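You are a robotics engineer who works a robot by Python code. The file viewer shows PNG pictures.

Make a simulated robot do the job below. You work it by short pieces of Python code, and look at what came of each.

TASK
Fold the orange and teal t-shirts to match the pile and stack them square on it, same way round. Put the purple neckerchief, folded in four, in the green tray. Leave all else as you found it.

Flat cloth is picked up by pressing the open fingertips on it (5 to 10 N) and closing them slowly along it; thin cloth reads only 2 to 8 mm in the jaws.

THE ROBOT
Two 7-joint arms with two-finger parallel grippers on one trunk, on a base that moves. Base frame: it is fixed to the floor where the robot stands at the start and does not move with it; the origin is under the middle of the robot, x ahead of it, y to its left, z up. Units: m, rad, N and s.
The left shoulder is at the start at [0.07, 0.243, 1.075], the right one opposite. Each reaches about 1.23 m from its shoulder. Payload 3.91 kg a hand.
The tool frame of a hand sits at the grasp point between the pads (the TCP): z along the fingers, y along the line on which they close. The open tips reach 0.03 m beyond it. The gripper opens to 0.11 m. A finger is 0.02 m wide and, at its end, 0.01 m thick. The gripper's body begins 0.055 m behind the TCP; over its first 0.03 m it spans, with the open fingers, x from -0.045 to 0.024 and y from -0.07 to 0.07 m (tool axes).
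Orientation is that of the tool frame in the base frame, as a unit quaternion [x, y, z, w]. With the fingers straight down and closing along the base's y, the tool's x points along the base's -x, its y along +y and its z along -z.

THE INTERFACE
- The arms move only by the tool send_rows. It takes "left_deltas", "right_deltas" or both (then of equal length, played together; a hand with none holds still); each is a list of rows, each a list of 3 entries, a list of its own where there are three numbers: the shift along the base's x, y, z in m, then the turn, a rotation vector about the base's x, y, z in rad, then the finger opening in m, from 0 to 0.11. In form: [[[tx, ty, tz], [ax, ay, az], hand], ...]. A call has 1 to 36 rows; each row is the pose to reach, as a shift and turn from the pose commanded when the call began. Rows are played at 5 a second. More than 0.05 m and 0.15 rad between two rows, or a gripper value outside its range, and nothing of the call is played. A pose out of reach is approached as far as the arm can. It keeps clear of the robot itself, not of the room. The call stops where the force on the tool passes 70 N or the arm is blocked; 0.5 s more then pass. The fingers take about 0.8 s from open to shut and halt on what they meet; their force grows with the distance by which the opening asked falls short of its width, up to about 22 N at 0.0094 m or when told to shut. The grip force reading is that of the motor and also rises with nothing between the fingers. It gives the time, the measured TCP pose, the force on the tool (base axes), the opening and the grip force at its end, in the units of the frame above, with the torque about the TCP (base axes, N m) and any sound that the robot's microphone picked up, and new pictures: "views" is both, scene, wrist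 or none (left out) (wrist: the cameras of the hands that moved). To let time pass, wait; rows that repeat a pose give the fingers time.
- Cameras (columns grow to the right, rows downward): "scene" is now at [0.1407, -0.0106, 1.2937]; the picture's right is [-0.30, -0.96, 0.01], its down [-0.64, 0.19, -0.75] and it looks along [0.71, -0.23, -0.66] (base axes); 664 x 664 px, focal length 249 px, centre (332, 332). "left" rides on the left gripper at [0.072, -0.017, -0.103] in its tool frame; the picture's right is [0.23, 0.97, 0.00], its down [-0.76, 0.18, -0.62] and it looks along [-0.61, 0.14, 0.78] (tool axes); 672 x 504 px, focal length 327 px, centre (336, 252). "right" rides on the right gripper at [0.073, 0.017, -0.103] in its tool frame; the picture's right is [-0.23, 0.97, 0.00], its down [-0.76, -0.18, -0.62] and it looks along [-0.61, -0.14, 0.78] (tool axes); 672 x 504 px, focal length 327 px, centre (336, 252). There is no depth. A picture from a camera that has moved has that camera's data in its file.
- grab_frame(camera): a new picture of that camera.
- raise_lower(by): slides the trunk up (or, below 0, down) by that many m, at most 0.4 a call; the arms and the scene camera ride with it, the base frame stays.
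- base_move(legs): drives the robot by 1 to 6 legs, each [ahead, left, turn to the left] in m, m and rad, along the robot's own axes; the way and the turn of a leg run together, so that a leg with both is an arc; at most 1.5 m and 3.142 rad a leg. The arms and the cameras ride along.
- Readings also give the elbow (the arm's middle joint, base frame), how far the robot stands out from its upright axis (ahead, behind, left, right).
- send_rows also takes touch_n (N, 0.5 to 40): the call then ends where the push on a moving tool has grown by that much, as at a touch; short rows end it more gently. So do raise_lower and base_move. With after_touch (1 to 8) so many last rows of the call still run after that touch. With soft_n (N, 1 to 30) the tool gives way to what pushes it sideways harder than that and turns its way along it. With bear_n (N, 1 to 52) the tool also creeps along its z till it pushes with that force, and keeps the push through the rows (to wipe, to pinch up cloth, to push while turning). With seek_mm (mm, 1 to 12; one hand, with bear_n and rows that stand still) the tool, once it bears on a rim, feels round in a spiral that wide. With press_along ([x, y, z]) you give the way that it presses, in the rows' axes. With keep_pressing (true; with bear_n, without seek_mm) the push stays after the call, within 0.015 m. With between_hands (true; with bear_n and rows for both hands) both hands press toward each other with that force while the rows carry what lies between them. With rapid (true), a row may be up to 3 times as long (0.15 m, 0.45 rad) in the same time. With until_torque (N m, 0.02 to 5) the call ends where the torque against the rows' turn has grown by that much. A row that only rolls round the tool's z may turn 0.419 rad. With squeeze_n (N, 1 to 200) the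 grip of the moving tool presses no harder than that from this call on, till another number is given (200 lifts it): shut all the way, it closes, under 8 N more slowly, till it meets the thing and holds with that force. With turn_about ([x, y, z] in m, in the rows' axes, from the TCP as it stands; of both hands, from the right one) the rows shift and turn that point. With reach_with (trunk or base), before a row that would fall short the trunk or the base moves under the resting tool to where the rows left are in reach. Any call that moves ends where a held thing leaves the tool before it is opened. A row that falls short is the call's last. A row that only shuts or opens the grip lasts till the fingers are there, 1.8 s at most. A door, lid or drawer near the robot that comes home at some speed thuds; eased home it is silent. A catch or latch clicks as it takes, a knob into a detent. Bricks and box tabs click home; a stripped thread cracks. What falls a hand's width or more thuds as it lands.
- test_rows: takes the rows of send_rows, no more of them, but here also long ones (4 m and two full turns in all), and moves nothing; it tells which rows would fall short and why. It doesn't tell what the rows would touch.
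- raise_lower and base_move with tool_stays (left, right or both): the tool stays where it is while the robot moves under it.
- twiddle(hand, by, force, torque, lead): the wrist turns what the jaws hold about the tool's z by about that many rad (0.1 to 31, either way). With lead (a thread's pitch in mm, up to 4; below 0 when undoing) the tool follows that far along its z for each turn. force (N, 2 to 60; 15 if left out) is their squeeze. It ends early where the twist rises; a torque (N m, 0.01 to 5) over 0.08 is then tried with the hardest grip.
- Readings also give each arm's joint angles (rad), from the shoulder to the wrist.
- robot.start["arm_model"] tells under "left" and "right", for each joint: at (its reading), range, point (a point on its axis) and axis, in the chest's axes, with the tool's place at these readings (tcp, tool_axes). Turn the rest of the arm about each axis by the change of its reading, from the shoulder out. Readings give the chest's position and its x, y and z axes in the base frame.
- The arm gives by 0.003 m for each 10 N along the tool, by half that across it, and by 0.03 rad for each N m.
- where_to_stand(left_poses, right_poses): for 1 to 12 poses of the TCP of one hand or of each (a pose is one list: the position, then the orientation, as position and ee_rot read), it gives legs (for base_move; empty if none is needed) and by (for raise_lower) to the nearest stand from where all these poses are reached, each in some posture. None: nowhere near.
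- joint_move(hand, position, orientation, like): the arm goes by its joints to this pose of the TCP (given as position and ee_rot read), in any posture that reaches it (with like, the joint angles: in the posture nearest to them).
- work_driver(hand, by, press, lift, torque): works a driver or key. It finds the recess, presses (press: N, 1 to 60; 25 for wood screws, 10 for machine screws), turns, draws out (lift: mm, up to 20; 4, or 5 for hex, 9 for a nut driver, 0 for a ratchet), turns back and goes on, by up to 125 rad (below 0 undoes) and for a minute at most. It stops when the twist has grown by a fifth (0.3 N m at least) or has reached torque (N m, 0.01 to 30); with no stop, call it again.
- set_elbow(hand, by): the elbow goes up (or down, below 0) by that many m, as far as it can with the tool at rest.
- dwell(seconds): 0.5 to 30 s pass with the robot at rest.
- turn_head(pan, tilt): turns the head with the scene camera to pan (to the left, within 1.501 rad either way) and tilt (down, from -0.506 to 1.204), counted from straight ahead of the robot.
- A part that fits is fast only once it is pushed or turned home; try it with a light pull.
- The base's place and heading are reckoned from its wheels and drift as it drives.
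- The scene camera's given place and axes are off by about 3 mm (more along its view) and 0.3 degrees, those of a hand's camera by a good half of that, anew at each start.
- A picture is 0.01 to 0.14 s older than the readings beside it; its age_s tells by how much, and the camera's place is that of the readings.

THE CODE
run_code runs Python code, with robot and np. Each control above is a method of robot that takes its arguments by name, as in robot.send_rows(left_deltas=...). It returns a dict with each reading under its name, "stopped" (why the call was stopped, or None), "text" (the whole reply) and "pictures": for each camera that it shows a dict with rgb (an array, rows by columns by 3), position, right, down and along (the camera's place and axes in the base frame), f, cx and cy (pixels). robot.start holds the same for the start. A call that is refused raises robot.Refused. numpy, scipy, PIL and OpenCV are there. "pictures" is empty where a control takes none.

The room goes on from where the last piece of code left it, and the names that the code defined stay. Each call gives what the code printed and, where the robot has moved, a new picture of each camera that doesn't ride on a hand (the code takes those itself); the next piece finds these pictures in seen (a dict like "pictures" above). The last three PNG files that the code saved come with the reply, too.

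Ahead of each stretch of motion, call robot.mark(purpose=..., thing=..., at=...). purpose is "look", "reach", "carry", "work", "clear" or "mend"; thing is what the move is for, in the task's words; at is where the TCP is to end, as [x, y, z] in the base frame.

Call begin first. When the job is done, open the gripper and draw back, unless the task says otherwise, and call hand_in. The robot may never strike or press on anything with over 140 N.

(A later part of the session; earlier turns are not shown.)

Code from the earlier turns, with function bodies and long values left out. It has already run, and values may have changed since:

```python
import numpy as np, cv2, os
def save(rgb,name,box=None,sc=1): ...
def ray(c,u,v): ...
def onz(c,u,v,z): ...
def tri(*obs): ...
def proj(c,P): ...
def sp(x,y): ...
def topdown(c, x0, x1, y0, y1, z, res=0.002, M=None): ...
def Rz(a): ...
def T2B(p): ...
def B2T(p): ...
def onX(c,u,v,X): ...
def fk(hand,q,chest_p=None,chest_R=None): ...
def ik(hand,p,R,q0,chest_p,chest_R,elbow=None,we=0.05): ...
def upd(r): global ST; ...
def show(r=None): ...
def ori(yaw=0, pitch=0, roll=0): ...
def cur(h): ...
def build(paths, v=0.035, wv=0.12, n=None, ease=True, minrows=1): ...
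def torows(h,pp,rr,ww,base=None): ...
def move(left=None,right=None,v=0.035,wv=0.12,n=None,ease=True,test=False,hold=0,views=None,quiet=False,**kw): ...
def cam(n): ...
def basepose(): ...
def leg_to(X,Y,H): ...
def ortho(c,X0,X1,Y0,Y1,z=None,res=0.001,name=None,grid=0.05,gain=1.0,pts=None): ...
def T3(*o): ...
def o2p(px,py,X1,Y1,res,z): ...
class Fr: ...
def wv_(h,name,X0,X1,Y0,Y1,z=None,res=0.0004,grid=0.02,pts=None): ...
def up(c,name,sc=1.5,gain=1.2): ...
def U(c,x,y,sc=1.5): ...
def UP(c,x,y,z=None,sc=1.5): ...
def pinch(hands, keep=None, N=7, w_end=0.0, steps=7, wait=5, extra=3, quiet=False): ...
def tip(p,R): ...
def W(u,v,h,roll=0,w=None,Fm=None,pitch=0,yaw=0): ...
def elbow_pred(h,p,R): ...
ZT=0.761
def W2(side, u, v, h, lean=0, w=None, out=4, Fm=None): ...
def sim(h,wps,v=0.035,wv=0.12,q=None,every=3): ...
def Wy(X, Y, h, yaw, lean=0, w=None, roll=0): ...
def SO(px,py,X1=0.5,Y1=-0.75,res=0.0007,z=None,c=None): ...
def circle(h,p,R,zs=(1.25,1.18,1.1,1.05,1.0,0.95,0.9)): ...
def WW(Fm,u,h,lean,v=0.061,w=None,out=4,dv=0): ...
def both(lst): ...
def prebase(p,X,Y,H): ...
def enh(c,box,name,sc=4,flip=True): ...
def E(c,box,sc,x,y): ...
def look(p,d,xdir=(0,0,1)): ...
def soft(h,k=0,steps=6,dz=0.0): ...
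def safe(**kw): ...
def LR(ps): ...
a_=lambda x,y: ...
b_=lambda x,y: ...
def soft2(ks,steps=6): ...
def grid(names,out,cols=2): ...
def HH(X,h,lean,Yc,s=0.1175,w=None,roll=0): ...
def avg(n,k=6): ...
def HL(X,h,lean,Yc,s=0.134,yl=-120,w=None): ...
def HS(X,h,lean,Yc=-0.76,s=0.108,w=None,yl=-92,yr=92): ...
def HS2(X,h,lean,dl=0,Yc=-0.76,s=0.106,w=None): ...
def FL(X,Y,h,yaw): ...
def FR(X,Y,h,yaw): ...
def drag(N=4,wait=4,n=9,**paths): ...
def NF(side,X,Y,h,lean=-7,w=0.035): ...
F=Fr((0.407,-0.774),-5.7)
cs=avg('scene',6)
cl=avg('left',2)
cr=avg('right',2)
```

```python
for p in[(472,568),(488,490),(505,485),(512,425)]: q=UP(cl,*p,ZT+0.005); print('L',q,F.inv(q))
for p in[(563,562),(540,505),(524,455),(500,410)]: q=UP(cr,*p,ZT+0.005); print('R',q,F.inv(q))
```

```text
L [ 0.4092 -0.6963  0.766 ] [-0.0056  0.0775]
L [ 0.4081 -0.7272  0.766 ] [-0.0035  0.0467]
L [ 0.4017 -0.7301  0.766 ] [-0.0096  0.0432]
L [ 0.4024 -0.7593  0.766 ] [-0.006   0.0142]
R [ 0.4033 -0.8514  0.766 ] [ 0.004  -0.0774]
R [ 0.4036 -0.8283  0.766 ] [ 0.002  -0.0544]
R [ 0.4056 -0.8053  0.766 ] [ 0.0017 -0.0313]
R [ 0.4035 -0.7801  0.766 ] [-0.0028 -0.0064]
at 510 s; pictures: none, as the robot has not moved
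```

```python
safe(left=[W2('left',-0.026,0.056,0.012,0,0.033,2)],right=[W2('right',-0.020,-0.056,0.012,0,0.033,2)],v=0.02,quiet=True)
pinch(['left','right'],keep={'left':-1,'right':1})
robot.mark(purpose='work',thing='teal t-shirt hem',at=list(T2B(F(-0.32,0,0.82))))
def HF(u,h,lean,w=None,v=0.057): return W2('left',u-0.003,v,h,lean,w,3),W2('right',u+0.003,-v,h,lean,w,3)
arc=[HF(-0.048,0.04,-4),HF(-0.085,0.088,-9),HF(-0.14,0.118,-14),HF(-0.20,0.124,-18),HF(-0.26,0.10,-22),HF(-0.30,0.065,-24),HF(-0.316,0.034,-25)]
move(**both(arc),test=True,v=0.022)
safe(**both(arc[:3]),v=0.022)
cs=avg('scene',3); save(np.asarray(cs['rgb'])*1.3,'s.png',(270,250,420,400),5)
cl=avg('left',2); cr=avg('right',2); up(cl,'l.png',gain=1.4); up(cr,'r.png',gain=1.4)
```

```text
left T [ 0.3737 -0.7149  0.7931] z [ 0.   -0.04 -1.  ] y [ 1.  -0.1  0. ] w 0.0035 F [-1.4, 0.5, 8.2] g 2.8 elb [ 0.14 -0.31  1.21] q [ 1.27  0.33 -1.87  1.38  1.36 -1.09 -0.54]
right T [ 0.3674 -0.8267  0.7961] z [ 0.    0.03 -1.  ] y [-1.   0.1  0. ] w 0.0068 F [1.6, 0.2, 6.8] g 5.7 elb [ 0.07 -1.21  1.15] q [ 1.09  0.58 -1.58  1.5   1.18 -1.24 -0.49]
stopped None t 519.4 trunk [-0.816, 0.124] out [0.86, 0.27, 0.48, 0.59]
21 every row is in reach
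left T [ 0.2618 -0.6995  0.9052] z [ 0.23 -0.07 -0.97] y [ 0.97 -0.1   0.24] w 0.0033 F [-0.1, -0.1, -0.3] g 2.1 elb [ 0.13 -0.22  1.27] q [ 1.39  0.51 -1.91  1.9   1.   -1.14 -0.11]
right T [ 0.2576 -0.8183  0.9051] z [ 0.24  0.02 -0.97] y [-0.97  0.1  -0.24] w 0.0035 F [0.5, -0.1, 0.1] g 22.0 elb [ 0.03 -1.28  1.19] q [ 1.12  0.75 -1.59  1.99  0.89 -1.32 -0.15]
stopped None t 522.1 trunk [-0.816, 0.124] out [0.73, 0.27, 0.56, 0.66]
at 522 s; pictures: scene, s.png, l.png, r.png
```

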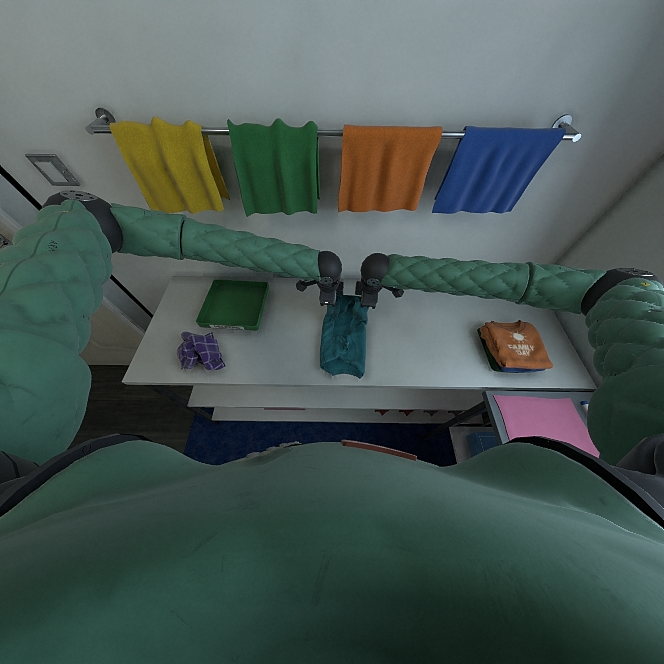

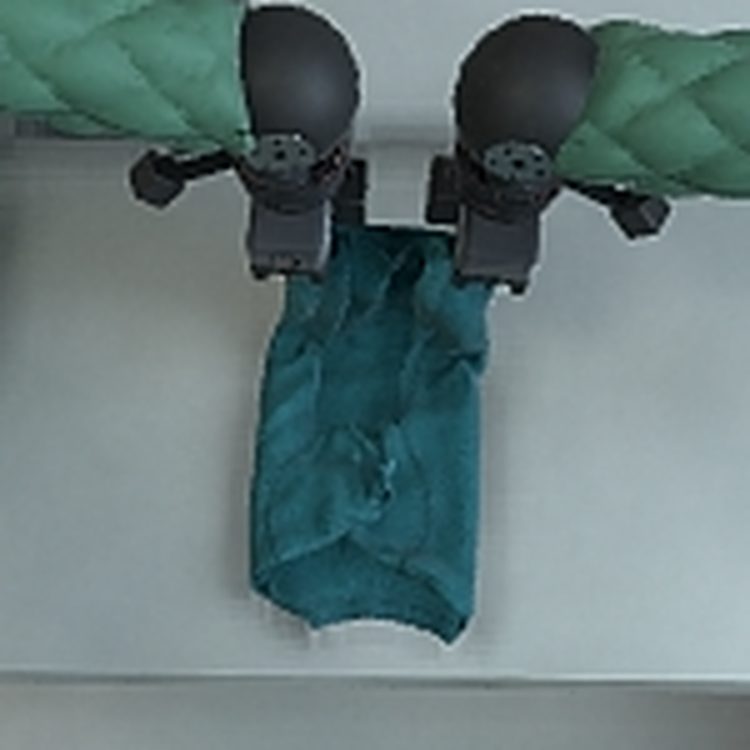

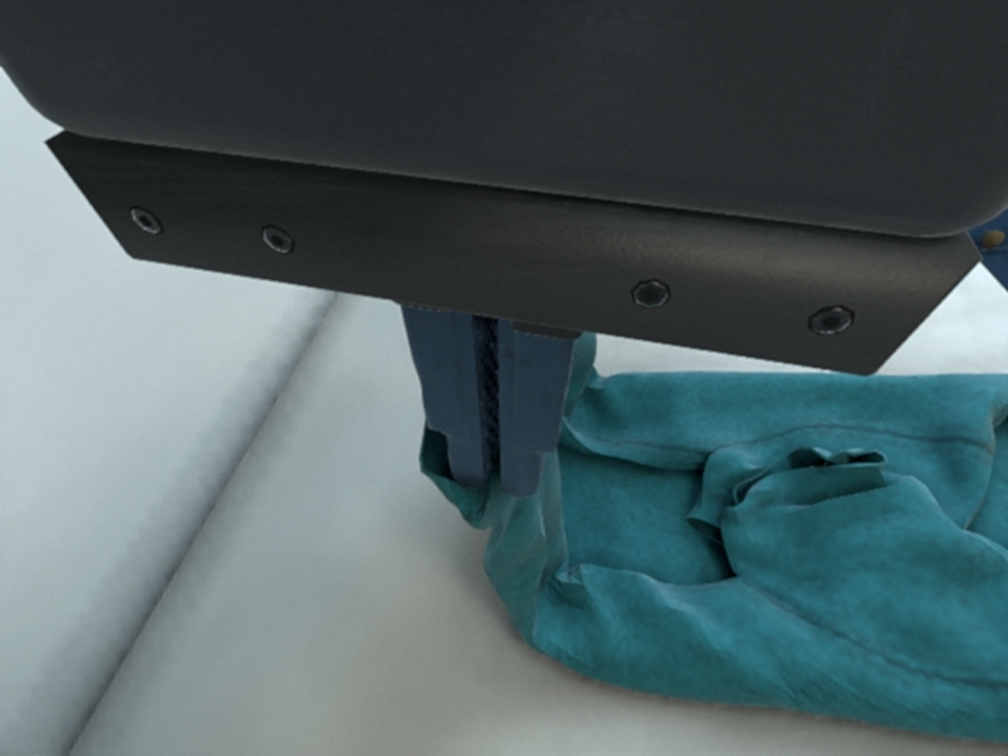

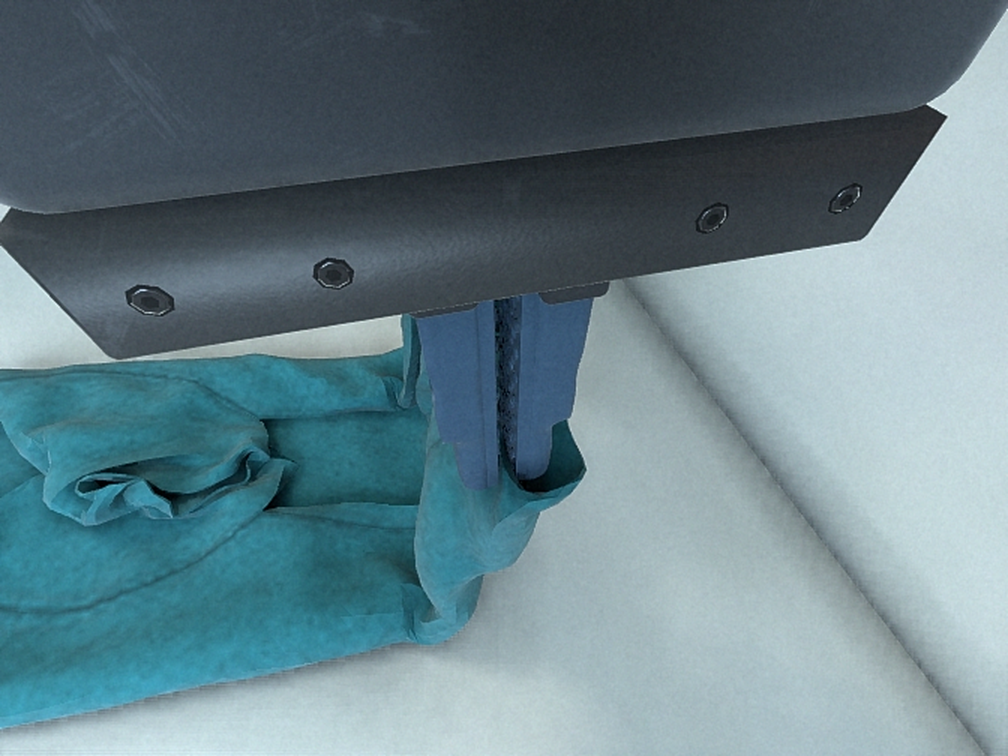

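```python
safe(**both(arc[3:]),v=0.022)
cs=avg('scene',6); ortho(cs,-0.02,0.40,-1.0,-0.5,ZT+0.012,0.0005,'o.png',gain=1.5)
cl=avg('left',2); cr=avg('right',2); up(cl,'l.png',gain=1.4); up(cr,'r.png',gain=1.4)
```

```text
left T [ 0.0826 -0.6826  0.8222] z [ 0.42 -0.1  -0.9 ] y [ 0.9  -0.09  0.42] w 0.0033 F [-0.3, -0.1, -0.1] g 2.9 elb [ 0.09 -0.2   1.17] q [ 1.18  0.55 -2.05  2.17  0.41 -1.29  0.29]
right T [ 0.077  -0.8     0.8224] z [ 0.43  0.01 -0.9 ] y [-0.9   0.09 -0.43] w 0.0035 F [0.4, 0.0, -0.3] g 22.1 elb [-0.03 -1.29  1.11] q [ 0.9   0.76 -1.76  2.23  0.31 -1.41  0.19]
stopped None t 525.2 trunk [-0.816, 0.124] out [0.61, 0.27, 0.59, 0.68]
at 525 s; pictures: scene, o.png, l.png, r.png
```

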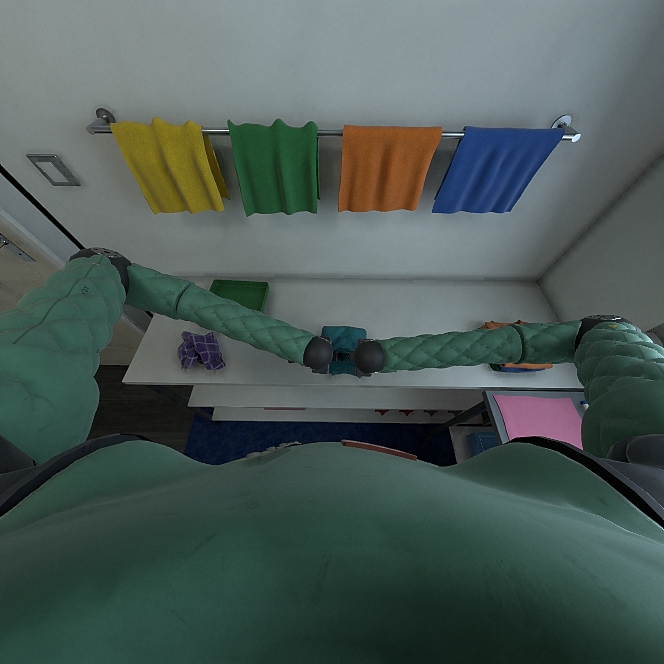

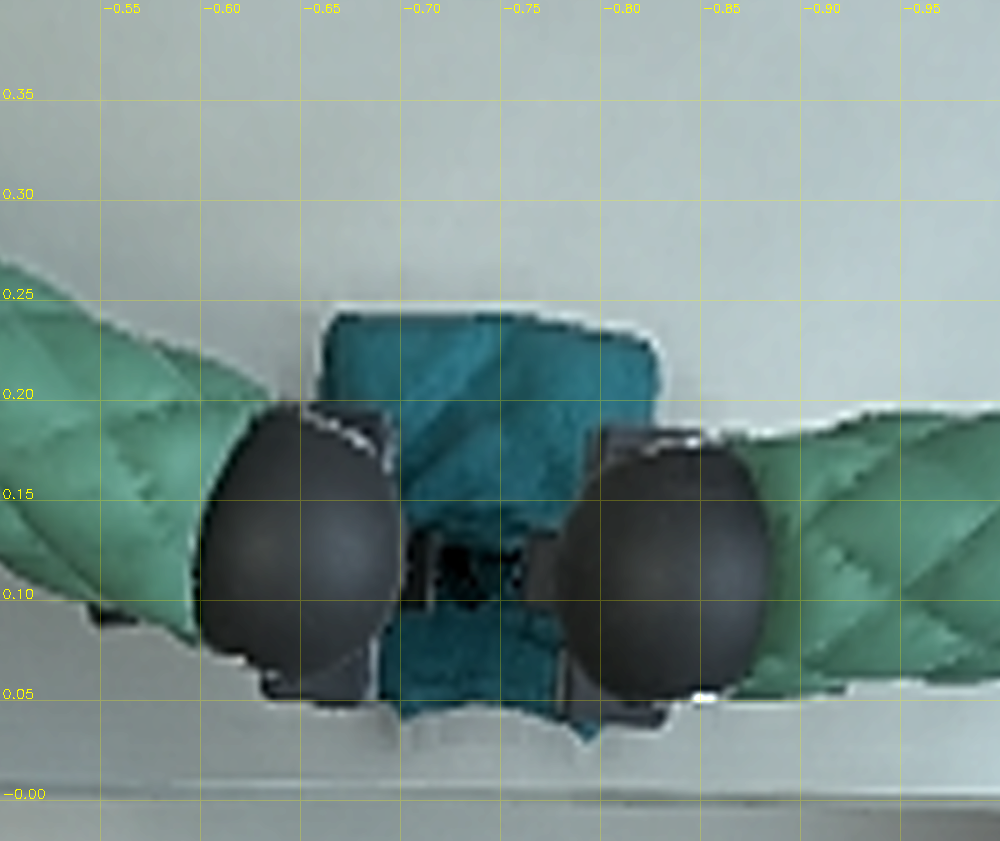

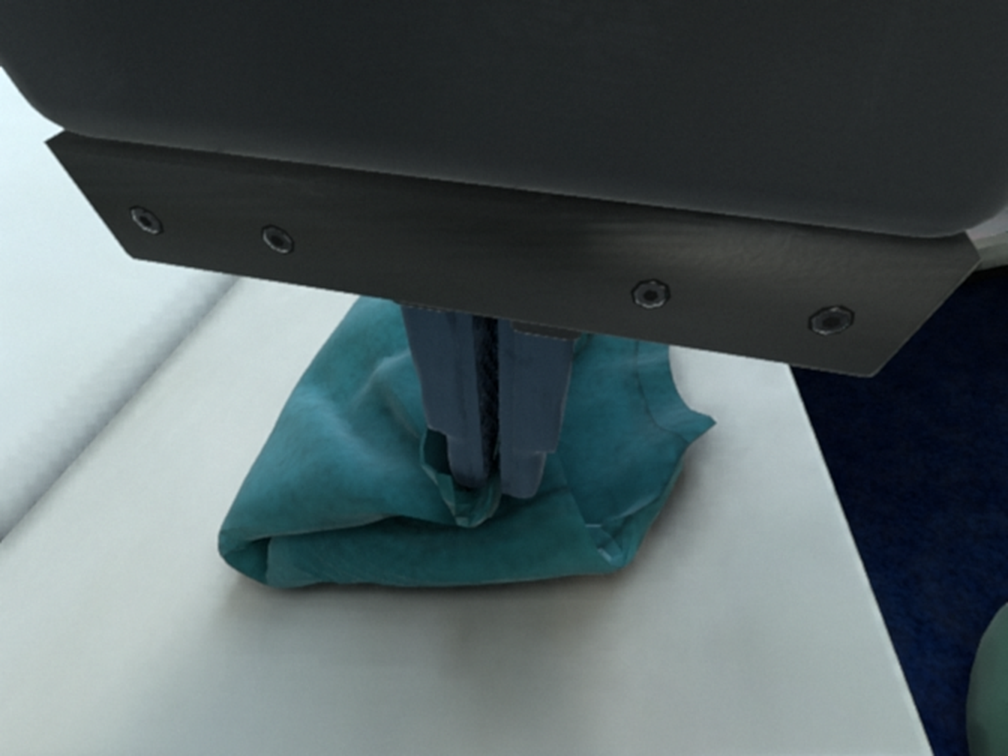

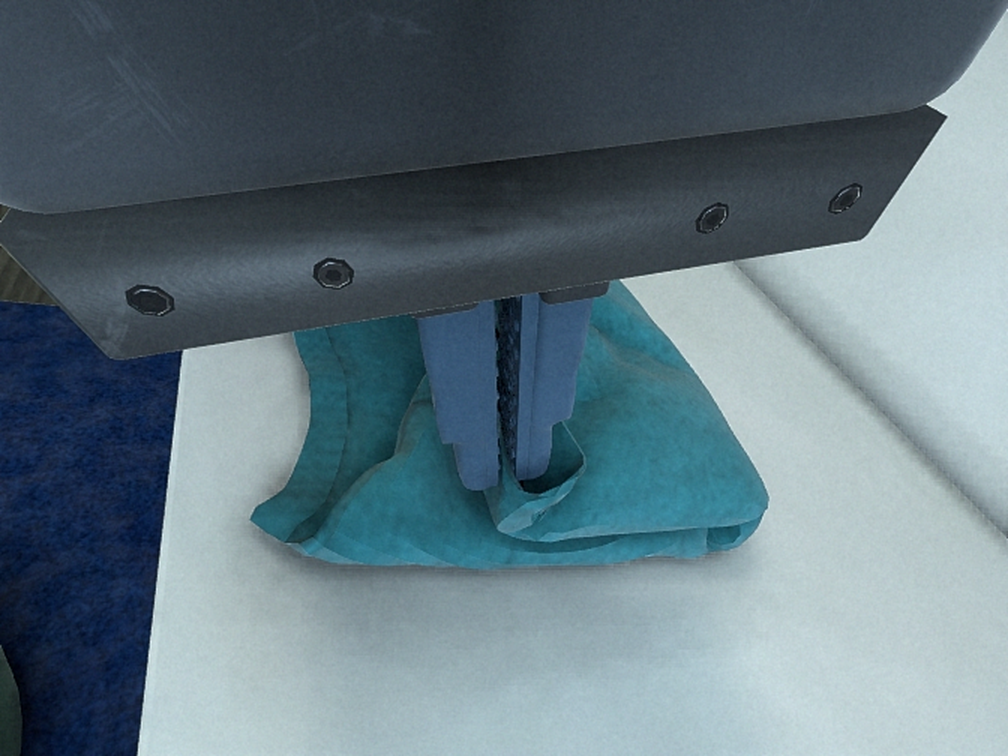

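```python
for n,c,p,h in[('foldL',cl,(219,545),0.015),('collarL',cl,(715,422),0.004),('shL',cl,(625,567),0.005),('foldR',cr,(768,510),0.018),('collarR',cr,(251,517),0.005),('shR',cr,(310,560),0.004)]:
    q=UP(c,*p,ZT+h); print(n,q,F.inv(q))
```

```text
foldL [ 0.2377 -0.6767  0.776 ] [-0.1781  0.08  ]
collarL [ 0.0348 -0.7126  0.765 ] [-0.3764  0.0241]
shL [ 0.0665 -0.6636  0.766 ] [-0.3498  0.076 ]
foldR [ 0.2269 -0.8221  0.779 ] [-0.1745 -0.0657]
collarR [ 0.023  -0.7966  0.766 ] [-0.3799 -0.0606]
shR [ 0.0376 -0.8107  0.765 ] [-0.364  -0.0733]
at 525 s; pictures: none, as the robot has not moved
```

```python
safe(**both([HF(-0.328,0.027,-25)]),n=3,quiet=True)
move(**both([HF(-0.330,0.03,-24,0.022)]),n=3,quiet=True)
robot.mark(purpose='reach',thing='teal t-shirt folded edge',at=list(T2B(F(-0.20,0,0.85))))
safe(**both([HF(-0.345,0.04,-20,0.026),HF(-0.34,0.08,-12,0.03),HF(-0.26,0.095,-2,0.035,0.06)]),v=0.025)
cs=avg('scene',6); ortho(cs,-0.02,0.40,-1.0,-0.5,ZT+0.012,0.0005,'o.png',gain=1.5)
cl=avg('left',2); cr=avg('right',2); up(cl,'l.png',gain=1.4); up(cr,'r.png',gain=1.4)
```

```text
left T [ 0.1509 -0.6866  0.8857] z [ 0.03 -0.06 -1.  ] y [ 0.99 -0.11  0.03] w 0.0332 F [0.1, 0.0, -0.2] g 0.0 elb [ 0.11 -0.2   1.25] q [ 1.34  0.55 -1.92  2.04  1.12 -1.19 -0.07]
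right T [ 0.1441 -0.8098  0.8863] z [ 0.03  0.05 -1.  ] y [-1.    0.09 -0.03] w 0.035 F [0.2, -0.4, 0.1] g 0.0 elb [ 0.01 -1.3   1.17] q [ 1.06  0.78 -1.62  2.12  1.01 -1.37 -0.09]
stopped None t 530.1 trunk [-0.816, 0.124] out [0.65, 0.27, 0.58, 0.68]
at 530 s; pictures: scene, o.png, l.png, r.png
```

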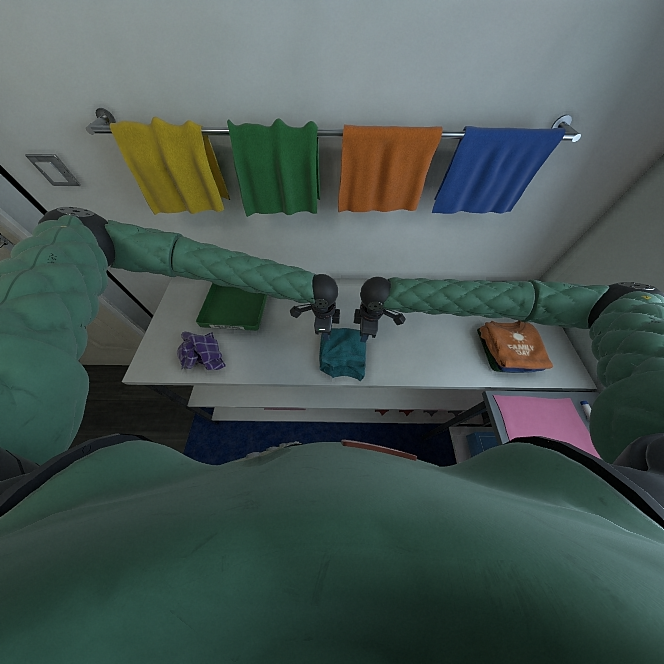

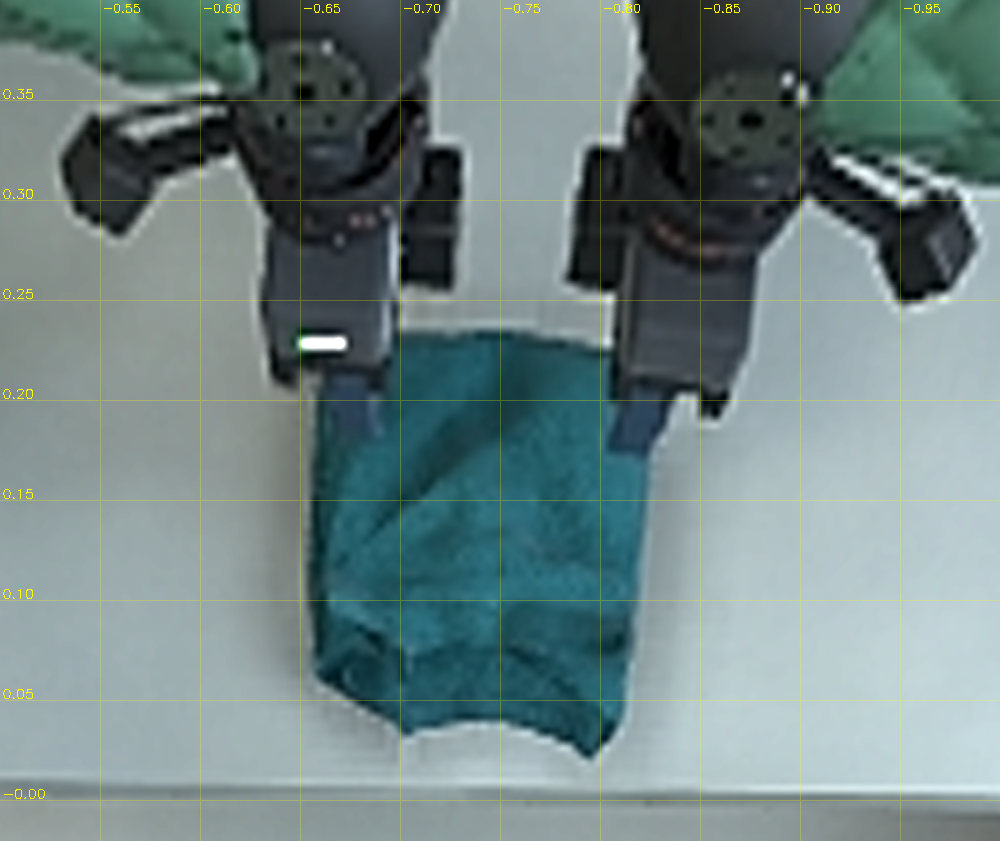

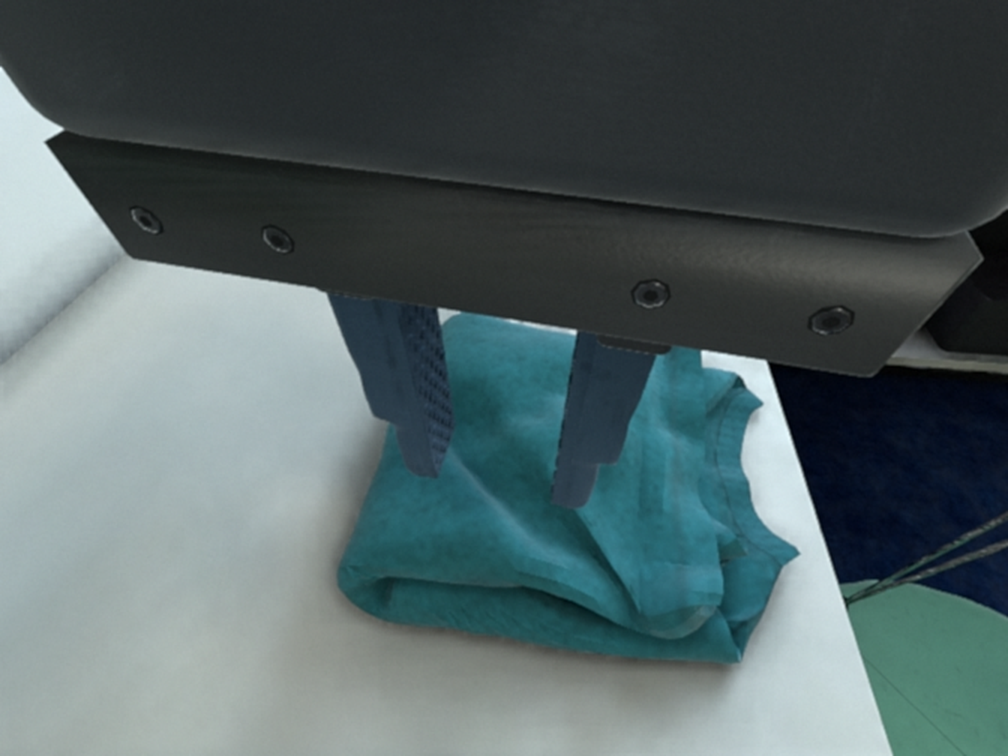

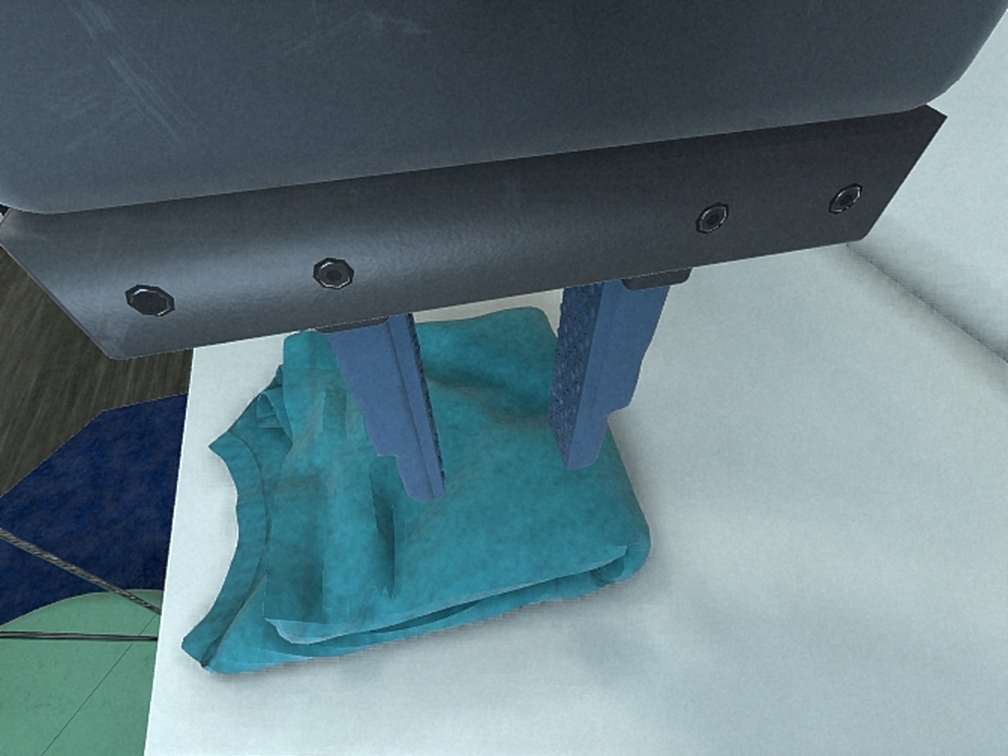

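```python
for n,c,p,h in[('foldL',cl,(338,575),0.015),('foldL2',cl,(375,480),0.018),('sideL',cl,(400,625),0.004),('collarL',cl,(798,555),0.004),('shL',cl,(740,662),0.004),('foldR',cr,(650,540),0.016),('foldR2',cr,(612,440),0.018),('sideR',cr,(600,588),0.004),('collarR',cr,(182,645),0.005),('shR',cr,(225,673),0.004)]:
    q=UP(c,*p,ZT+h); print(n,q,F.inv(q))
print('hem corners',T3(U(cl,718,600),U(cr,287,340)),T3(U(cl,700,348),U(cr,266,620)))
print('collar',T3(U(cl,798,555),U(cr,209,446)),T3(U(cl,763,404),U(cr,182,645)))
```

```text
foldL [ 0.2234 -0.6744  0.776 ] [-0.1926  0.0808]
foldL2 [ 0.2201 -0.7189  0.779 ] [-0.1915  0.0362]
sideL [ 0.1948 -0.661   0.765 ] [-0.2224  0.0913]
collarL [ 0.024 -0.71   0.765] [-0.3874  0.0257]
shL [ 0.0581 -0.6632  0.765 ] [-0.3582  0.0756]
foldR [ 0.2106 -0.821   0.777 ] [-0.1907 -0.0662]
foldR2 [ 0.218  -0.7688  0.779 ] [-0.1886 -0.0136]
sideR [ 0.1841 -0.8297  0.765 ] [-0.2162 -0.0775]
collarR [ 0.015  -0.7979  0.766 ] [-0.3877 -0.0627]
shR [ 0.0312 -0.8133  0.765 ] [-0.3701 -0.0764]
hem corners (array([ 0.0732, -0.6727,  0.8027]), 0.0026) (array([ 0.0581, -0.8102,  0.7942]), 0.0022)
collar (array([ 0.0252, -0.7067,  0.7729]), 0.0026) (array([ 0.0173, -0.7982,  0.7656]), 0.0023)
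at 530 s; pictures: none, as the robot has not moved
```

```python
o=F(-0.19,0.006,0); G=Fr((o[0],o[1]),-5.7)
safe(**both([WW(G,-0.022,0.055,0,0.058,0.042,2),WW(G,-0.017,0.016,0,0.058,0.042,2)]),v=0.025,quiet=True)
pinch(['left','right'],keep={'left':-1,'right':1},wait=6)
cl=avg('left',2); cr=avg('right',2); up(cl,'l.png',gain=1.4); up(cr,'r.png',gain=1.4)
```

```text
left T [ 0.1901 -0.6885  0.7988] z [-0.   -0.03 -1.  ] y [ 1.  -0.1 -0. ] w 0.0086 F [1.9, 0.5, 7.3] g 16.7 elb [ 0.11 -0.23  1.21] q [ 1.26  0.48 -1.96  1.83  1.13 -1.12 -0.17]
right T [ 0.1781 -0.8039  0.8006] z [ 0.    0.04 -1.  ] y [-0.99  0.1   0.  ] w 0.009 F [1.6, 0.8, 7.4] g 18.1 elb [ 0.01 -1.27  1.13] q [ 0.99  0.71 -1.63  1.92  0.99 -1.29 -0.16]
stopped None t 535.1 trunk [-0.816, 0.124] out [0.67, 0.27, 0.55, 0.65]
at 536 s; pictures: scene, l.png, r.png
```

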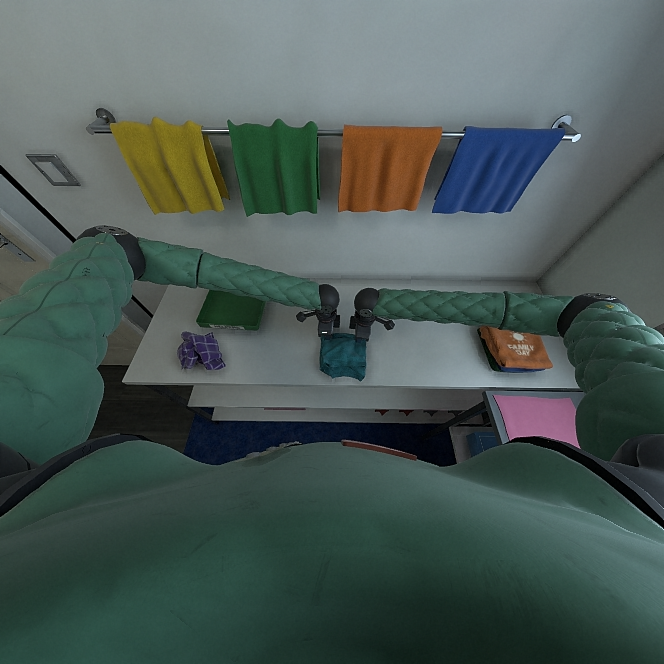

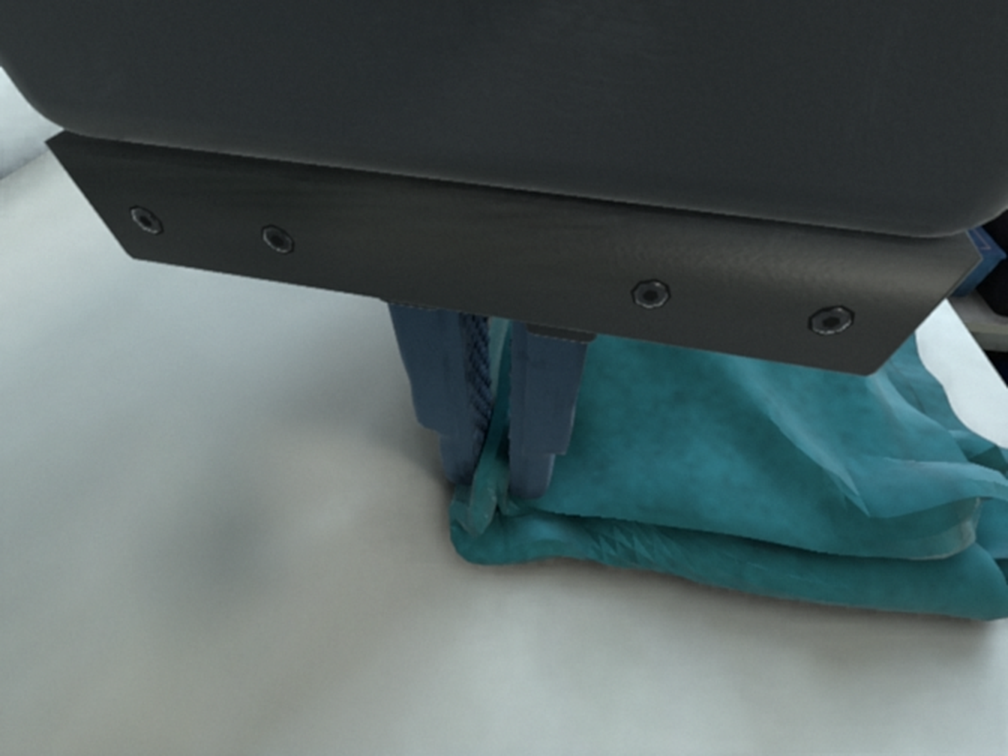

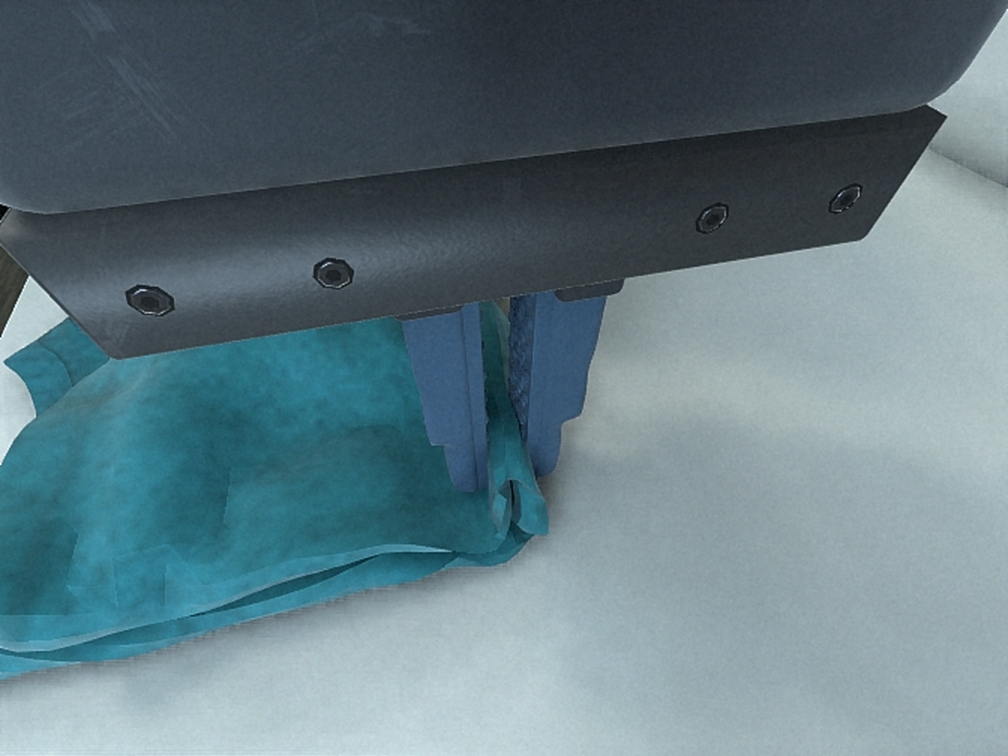

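```python
robot.mark(purpose='carry',thing='teal t-shirt',at=list(T2B(np.array([0.08,-1.349,0.87]))))
P=Fr((0.062,-1.349),1.0)
Q=Fr((0.16,-0.80),-2.0)
safe(**both([WW(G,-0.04,0.05,-2,0.059,None,3),WW(G,-0.06,0.13,-5,0.061),WW(G,-0.07,0.21,-6,0.061),WW(Q,0.0,0.27,-6,0.061)]),v=0.028)
robot.dwell(seconds=0.6)
cs=avg('scene',3); save(np.asarray(cs['rgb'])*1.3,'s.png',(290,230,440,380),6)
cl=avg('left',2); cr=avg('right',2); up(cl,'l.png',gain=1.4); up(cr,'r.png',gain=1.4)
```

```text
left T [ 0.159  -0.7357  1.0582] z [ 0.1  -0.08 -0.99] y [ 0.99 -0.04  0.1 ] w 0.0075 F [1.0, -2.0, -0.2] g 14.8 elb [ 0.14 -0.23  1.34] q [ 1.52  0.51 -1.77  2.15  1.29 -1.34  0.07]
right T [ 0.1539 -0.8632  1.0581] z [ 0.11  0.07 -0.99] y [-0.99  0.03 -0.1 ] w 0.0084 F [-0.5, 1.7, -0.3] g 16.6 elb [-0.02 -1.35  1.25] q [ 1.22  0.93 -1.46  2.3   1.2  -1.49 -0.18]
stopped None t 539.6 trunk [-0.816, 0.124] out [0.66, 0.27, 0.55, 0.74]
at 541 s; pictures: scene, s.png, l.png, r.png
```

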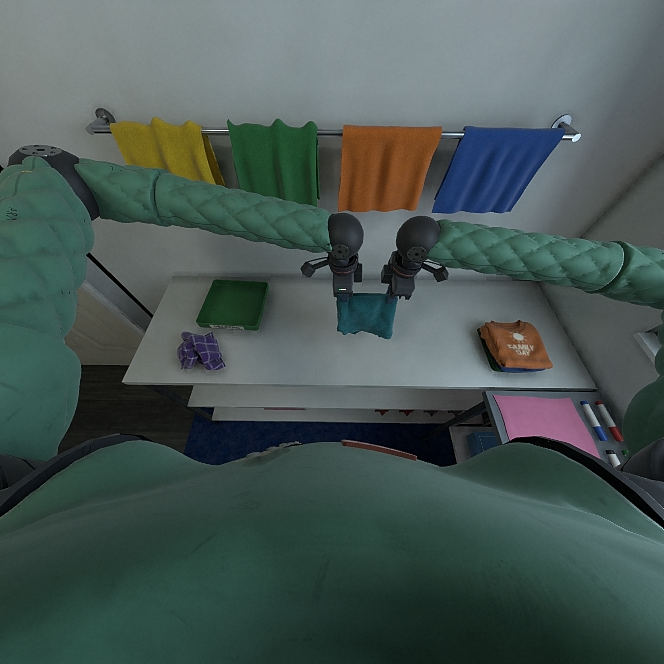

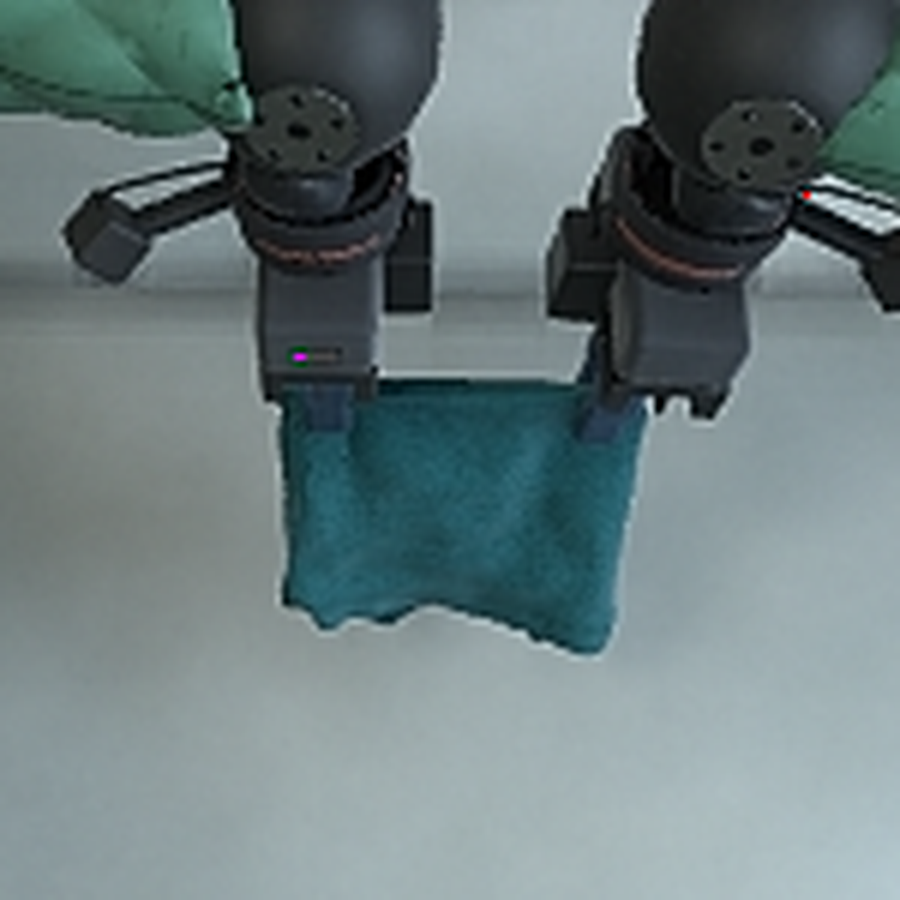

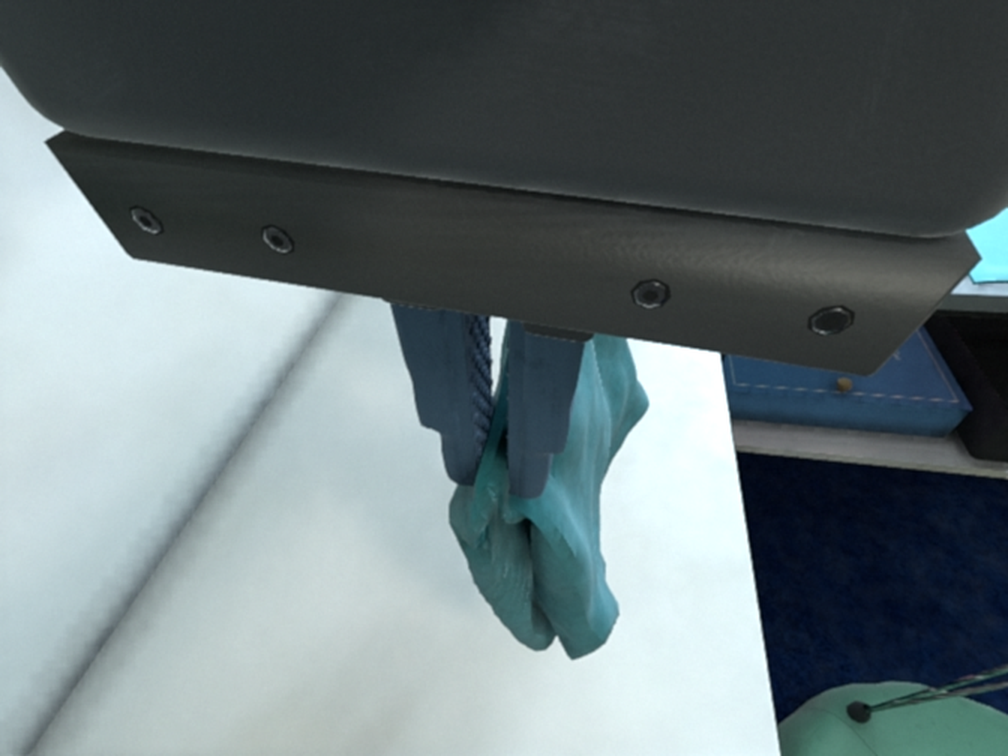

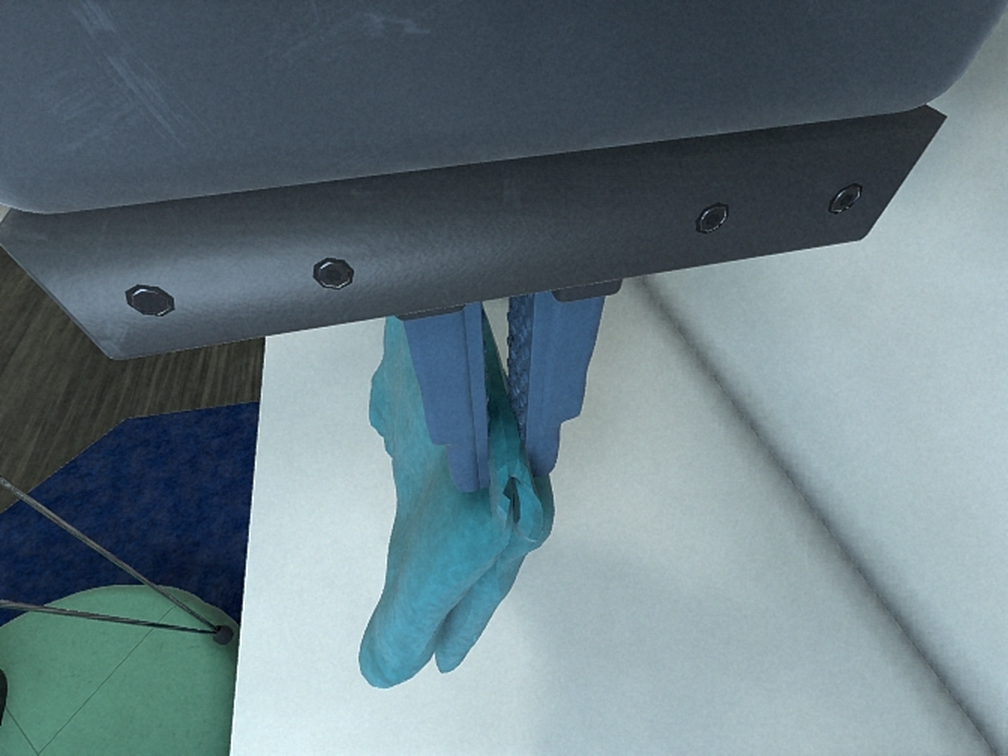

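```python
S=lambda x,y:(cs,290+x/6,230+y/6)
print('hemR',T3(S(592,655),U(cr,380,687)),T3(S(592,655),U(cl,648,402)))
print('hemL',T3(S(327,630),U(cl,615,620)),T3(S(285,604),U(cl,574,658)))
for p in[(535,640),(388,622)]: print('collar',[B2T(onz(*S(*p),z)).round(3) for z in(0.84,0.86,0.88)])
print('shoulder',[B2T(onz(*U(cr,445,673),z)).round(3) for z in(0.84,0.86,0.88)],[B2T(onz(*U(cl,540,650),z)).round(3) for z in(0.84,0.86,0.88)])
print(basepose(),leg_to(-0.43,-0.68,np.radians(-32)))
cs2=avg('scene',8); ortho(cs2,0.0,0.32,-1.5,-1.2,ZT+0.05,0.0004,'o.png',gain=1.5)
```

```text
hemR (array([ 0.1073, -0.8816,  0.8977]), 0.0031) (array([ 0.1032, -0.8761,  0.9073]), 0.0006)
hemL (array([ 0.1195, -0.7396,  0.9055]), 0.001) (array([ 0.1365, -0.7191,  0.9053]), 0.0003)
collar [array([ 0.154, -0.863,  0.84 ]), array([ 0.141, -0.859,  0.86 ]), array([ 0.129, -0.854,  0.88 ])]
collar [array([ 0.166, -0.78 ,  0.84 ]), array([ 0.153, -0.778,  0.86 ]), array([ 0.141, -0.775,  0.88 ])]
shoulder [array([ 0.137, -0.873,  0.84 ]), array([ 0.136, -0.877,  0.86 ]), array([ 0.135, -0.882,  0.88 ])] [array([ 0.156, -0.737,  0.84 ]), array([ 0.155, -0.732,  0.86 ]), array([ 0.154, -0.727,  0.88 ])]
(np.float64(-0.42095944853860884), np.float64(-0.6983934941607562), np.float64(0.004214319526448684)) [-0.01391104943318129, 0.015420663821860412, -0.5627196801646341]
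at 541 s; pictures: o.png
```

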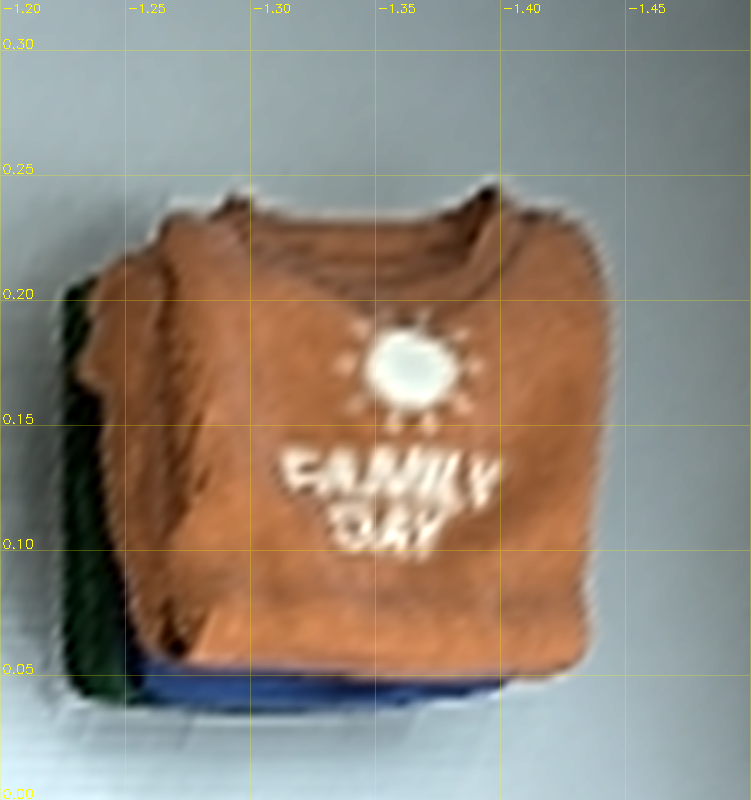

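```python
r=upd(robot.base_move(legs=[leg_to(-0.43,-0.68,np.radians(-32))],tool_stays='both')); show(); print(basepose())
P=Fr((0.062,-1.349),1.0)
path=[WW(Fr((0.22,-1.05),0),0.0,0.285,-14,0.0595),WW(P,0.20,0.275,-28,0.0595)]
move(**both(path),test=True)
for h in('left','right'): sim(h,both(path)[h],every=4)
```

```text
left T [ 0.1596 -0.7341  1.0584] z [ 0.1  -0.07 -0.99] y [ 0.99 -0.04  0.1 ] w 0.0075 F [0.7, -2.1, -0.4] g 14.5 elb [ 0.22 -0.24  1.35] q [ 1.52  1.16 -1.82  2.41  1.2  -1.34  0.25]
right T [ 0.1552 -0.8605  1.0584] z [ 0.11  0.06 -0.99] y [-0.99  0.03 -0.11] w 0.0084 F [-0.8, 1.2, -0.3] g 16.6 elb [-0.13 -1.3   1.23] q [ 1.3   0.3  -1.53  1.97  1.23 -1.53 -0.44]
stopped None t 545.9 trunk [-0.815, 0.125] out [0.68, 0.27, 0.81, 0.43]
(np.float64(-0.42662039293560766), np.float64(-0.6844062246440105), np.float64(-0.5577856804735514))
19 every row is in reach
0 [ 0.16 -0.75  1.06] q [ 1.51  1.14 -1.82  2.37  1.22 -1.33  0.24] e 0.0 elb [ 0.23 -0.26  1.35]
4 [ 0.19 -0.85  1.07] q [ 1.53  0.92 -1.78  2.23  1.22 -1.37  0.33] e 0.0 elb [ 0.27 -0.36  1.36]
8 [ 0.21 -0.99  1.08] q [ 1.54  0.66 -1.76  2.01  1.2  -1.41  0.38] e 0.0 elb [ 0.3  -0.5   1.36]
12 [ 0.23 -1.13  1.07] q [ 1.54  0.4  -1.76  1.73  1.15 -1.43  0.38] e 0.0 elb [ 0.28 -0.64  1.35]
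16 [ 0.24 -1.24  1.07] q [ 1.53  0.19 -1.78  1.45  1.1  -1.42  0.34] e 0.0 elb [ 0.25 -0.75  1.35]
18 [ 0.25 -1.28  1.06] q [ 1.53  0.11 -1.78  1.33  1.08 -1.41  0.32] e 0.0 elb [ 0.23 -0.79  1.34]
0 [ 0.16 -0.88  1.06] q [ 1.3   0.3  -1.53  1.93  1.24 -1.52 -0.48] e 0.0 elb [-0.14 -1.31  1.23]
4 [ 0.19 -0.98  1.07] q [ 1.32  0.44 -1.5   1.9   1.24 -1.45 -0.67] e 0.0 elb [-0.19 -1.36  1.24]
8 [ 0.21 -1.11  1.08] q [ 1.32  0.58 -1.47  1.8   1.26 -1.36 -0.92] e 0.0 elb [-0.25 -1.4   1.26]
12 [ 0.23 -1.25  1.07] q [ 1.31  0.69 -1.43  1.66  1.29 -1.21 -1.18] e 0.0 elb [-0.31 -1.43  1.26]
16 [ 0.25 -1.37  1.07] q [ 1.28  0.74 -1.38  1.5   1.35 -1.09 -1.42] e 0.0 elb [-0.33 -1.44  1.25]
18 [ 0.25 -1.41  1.06] q [ 1.27  0.75 -1.36  1.43  1.38 -1.05 -1.51] e 0.0 elb [-0.34 -1.44  1.25]
at 546 s; pictures: scene
```

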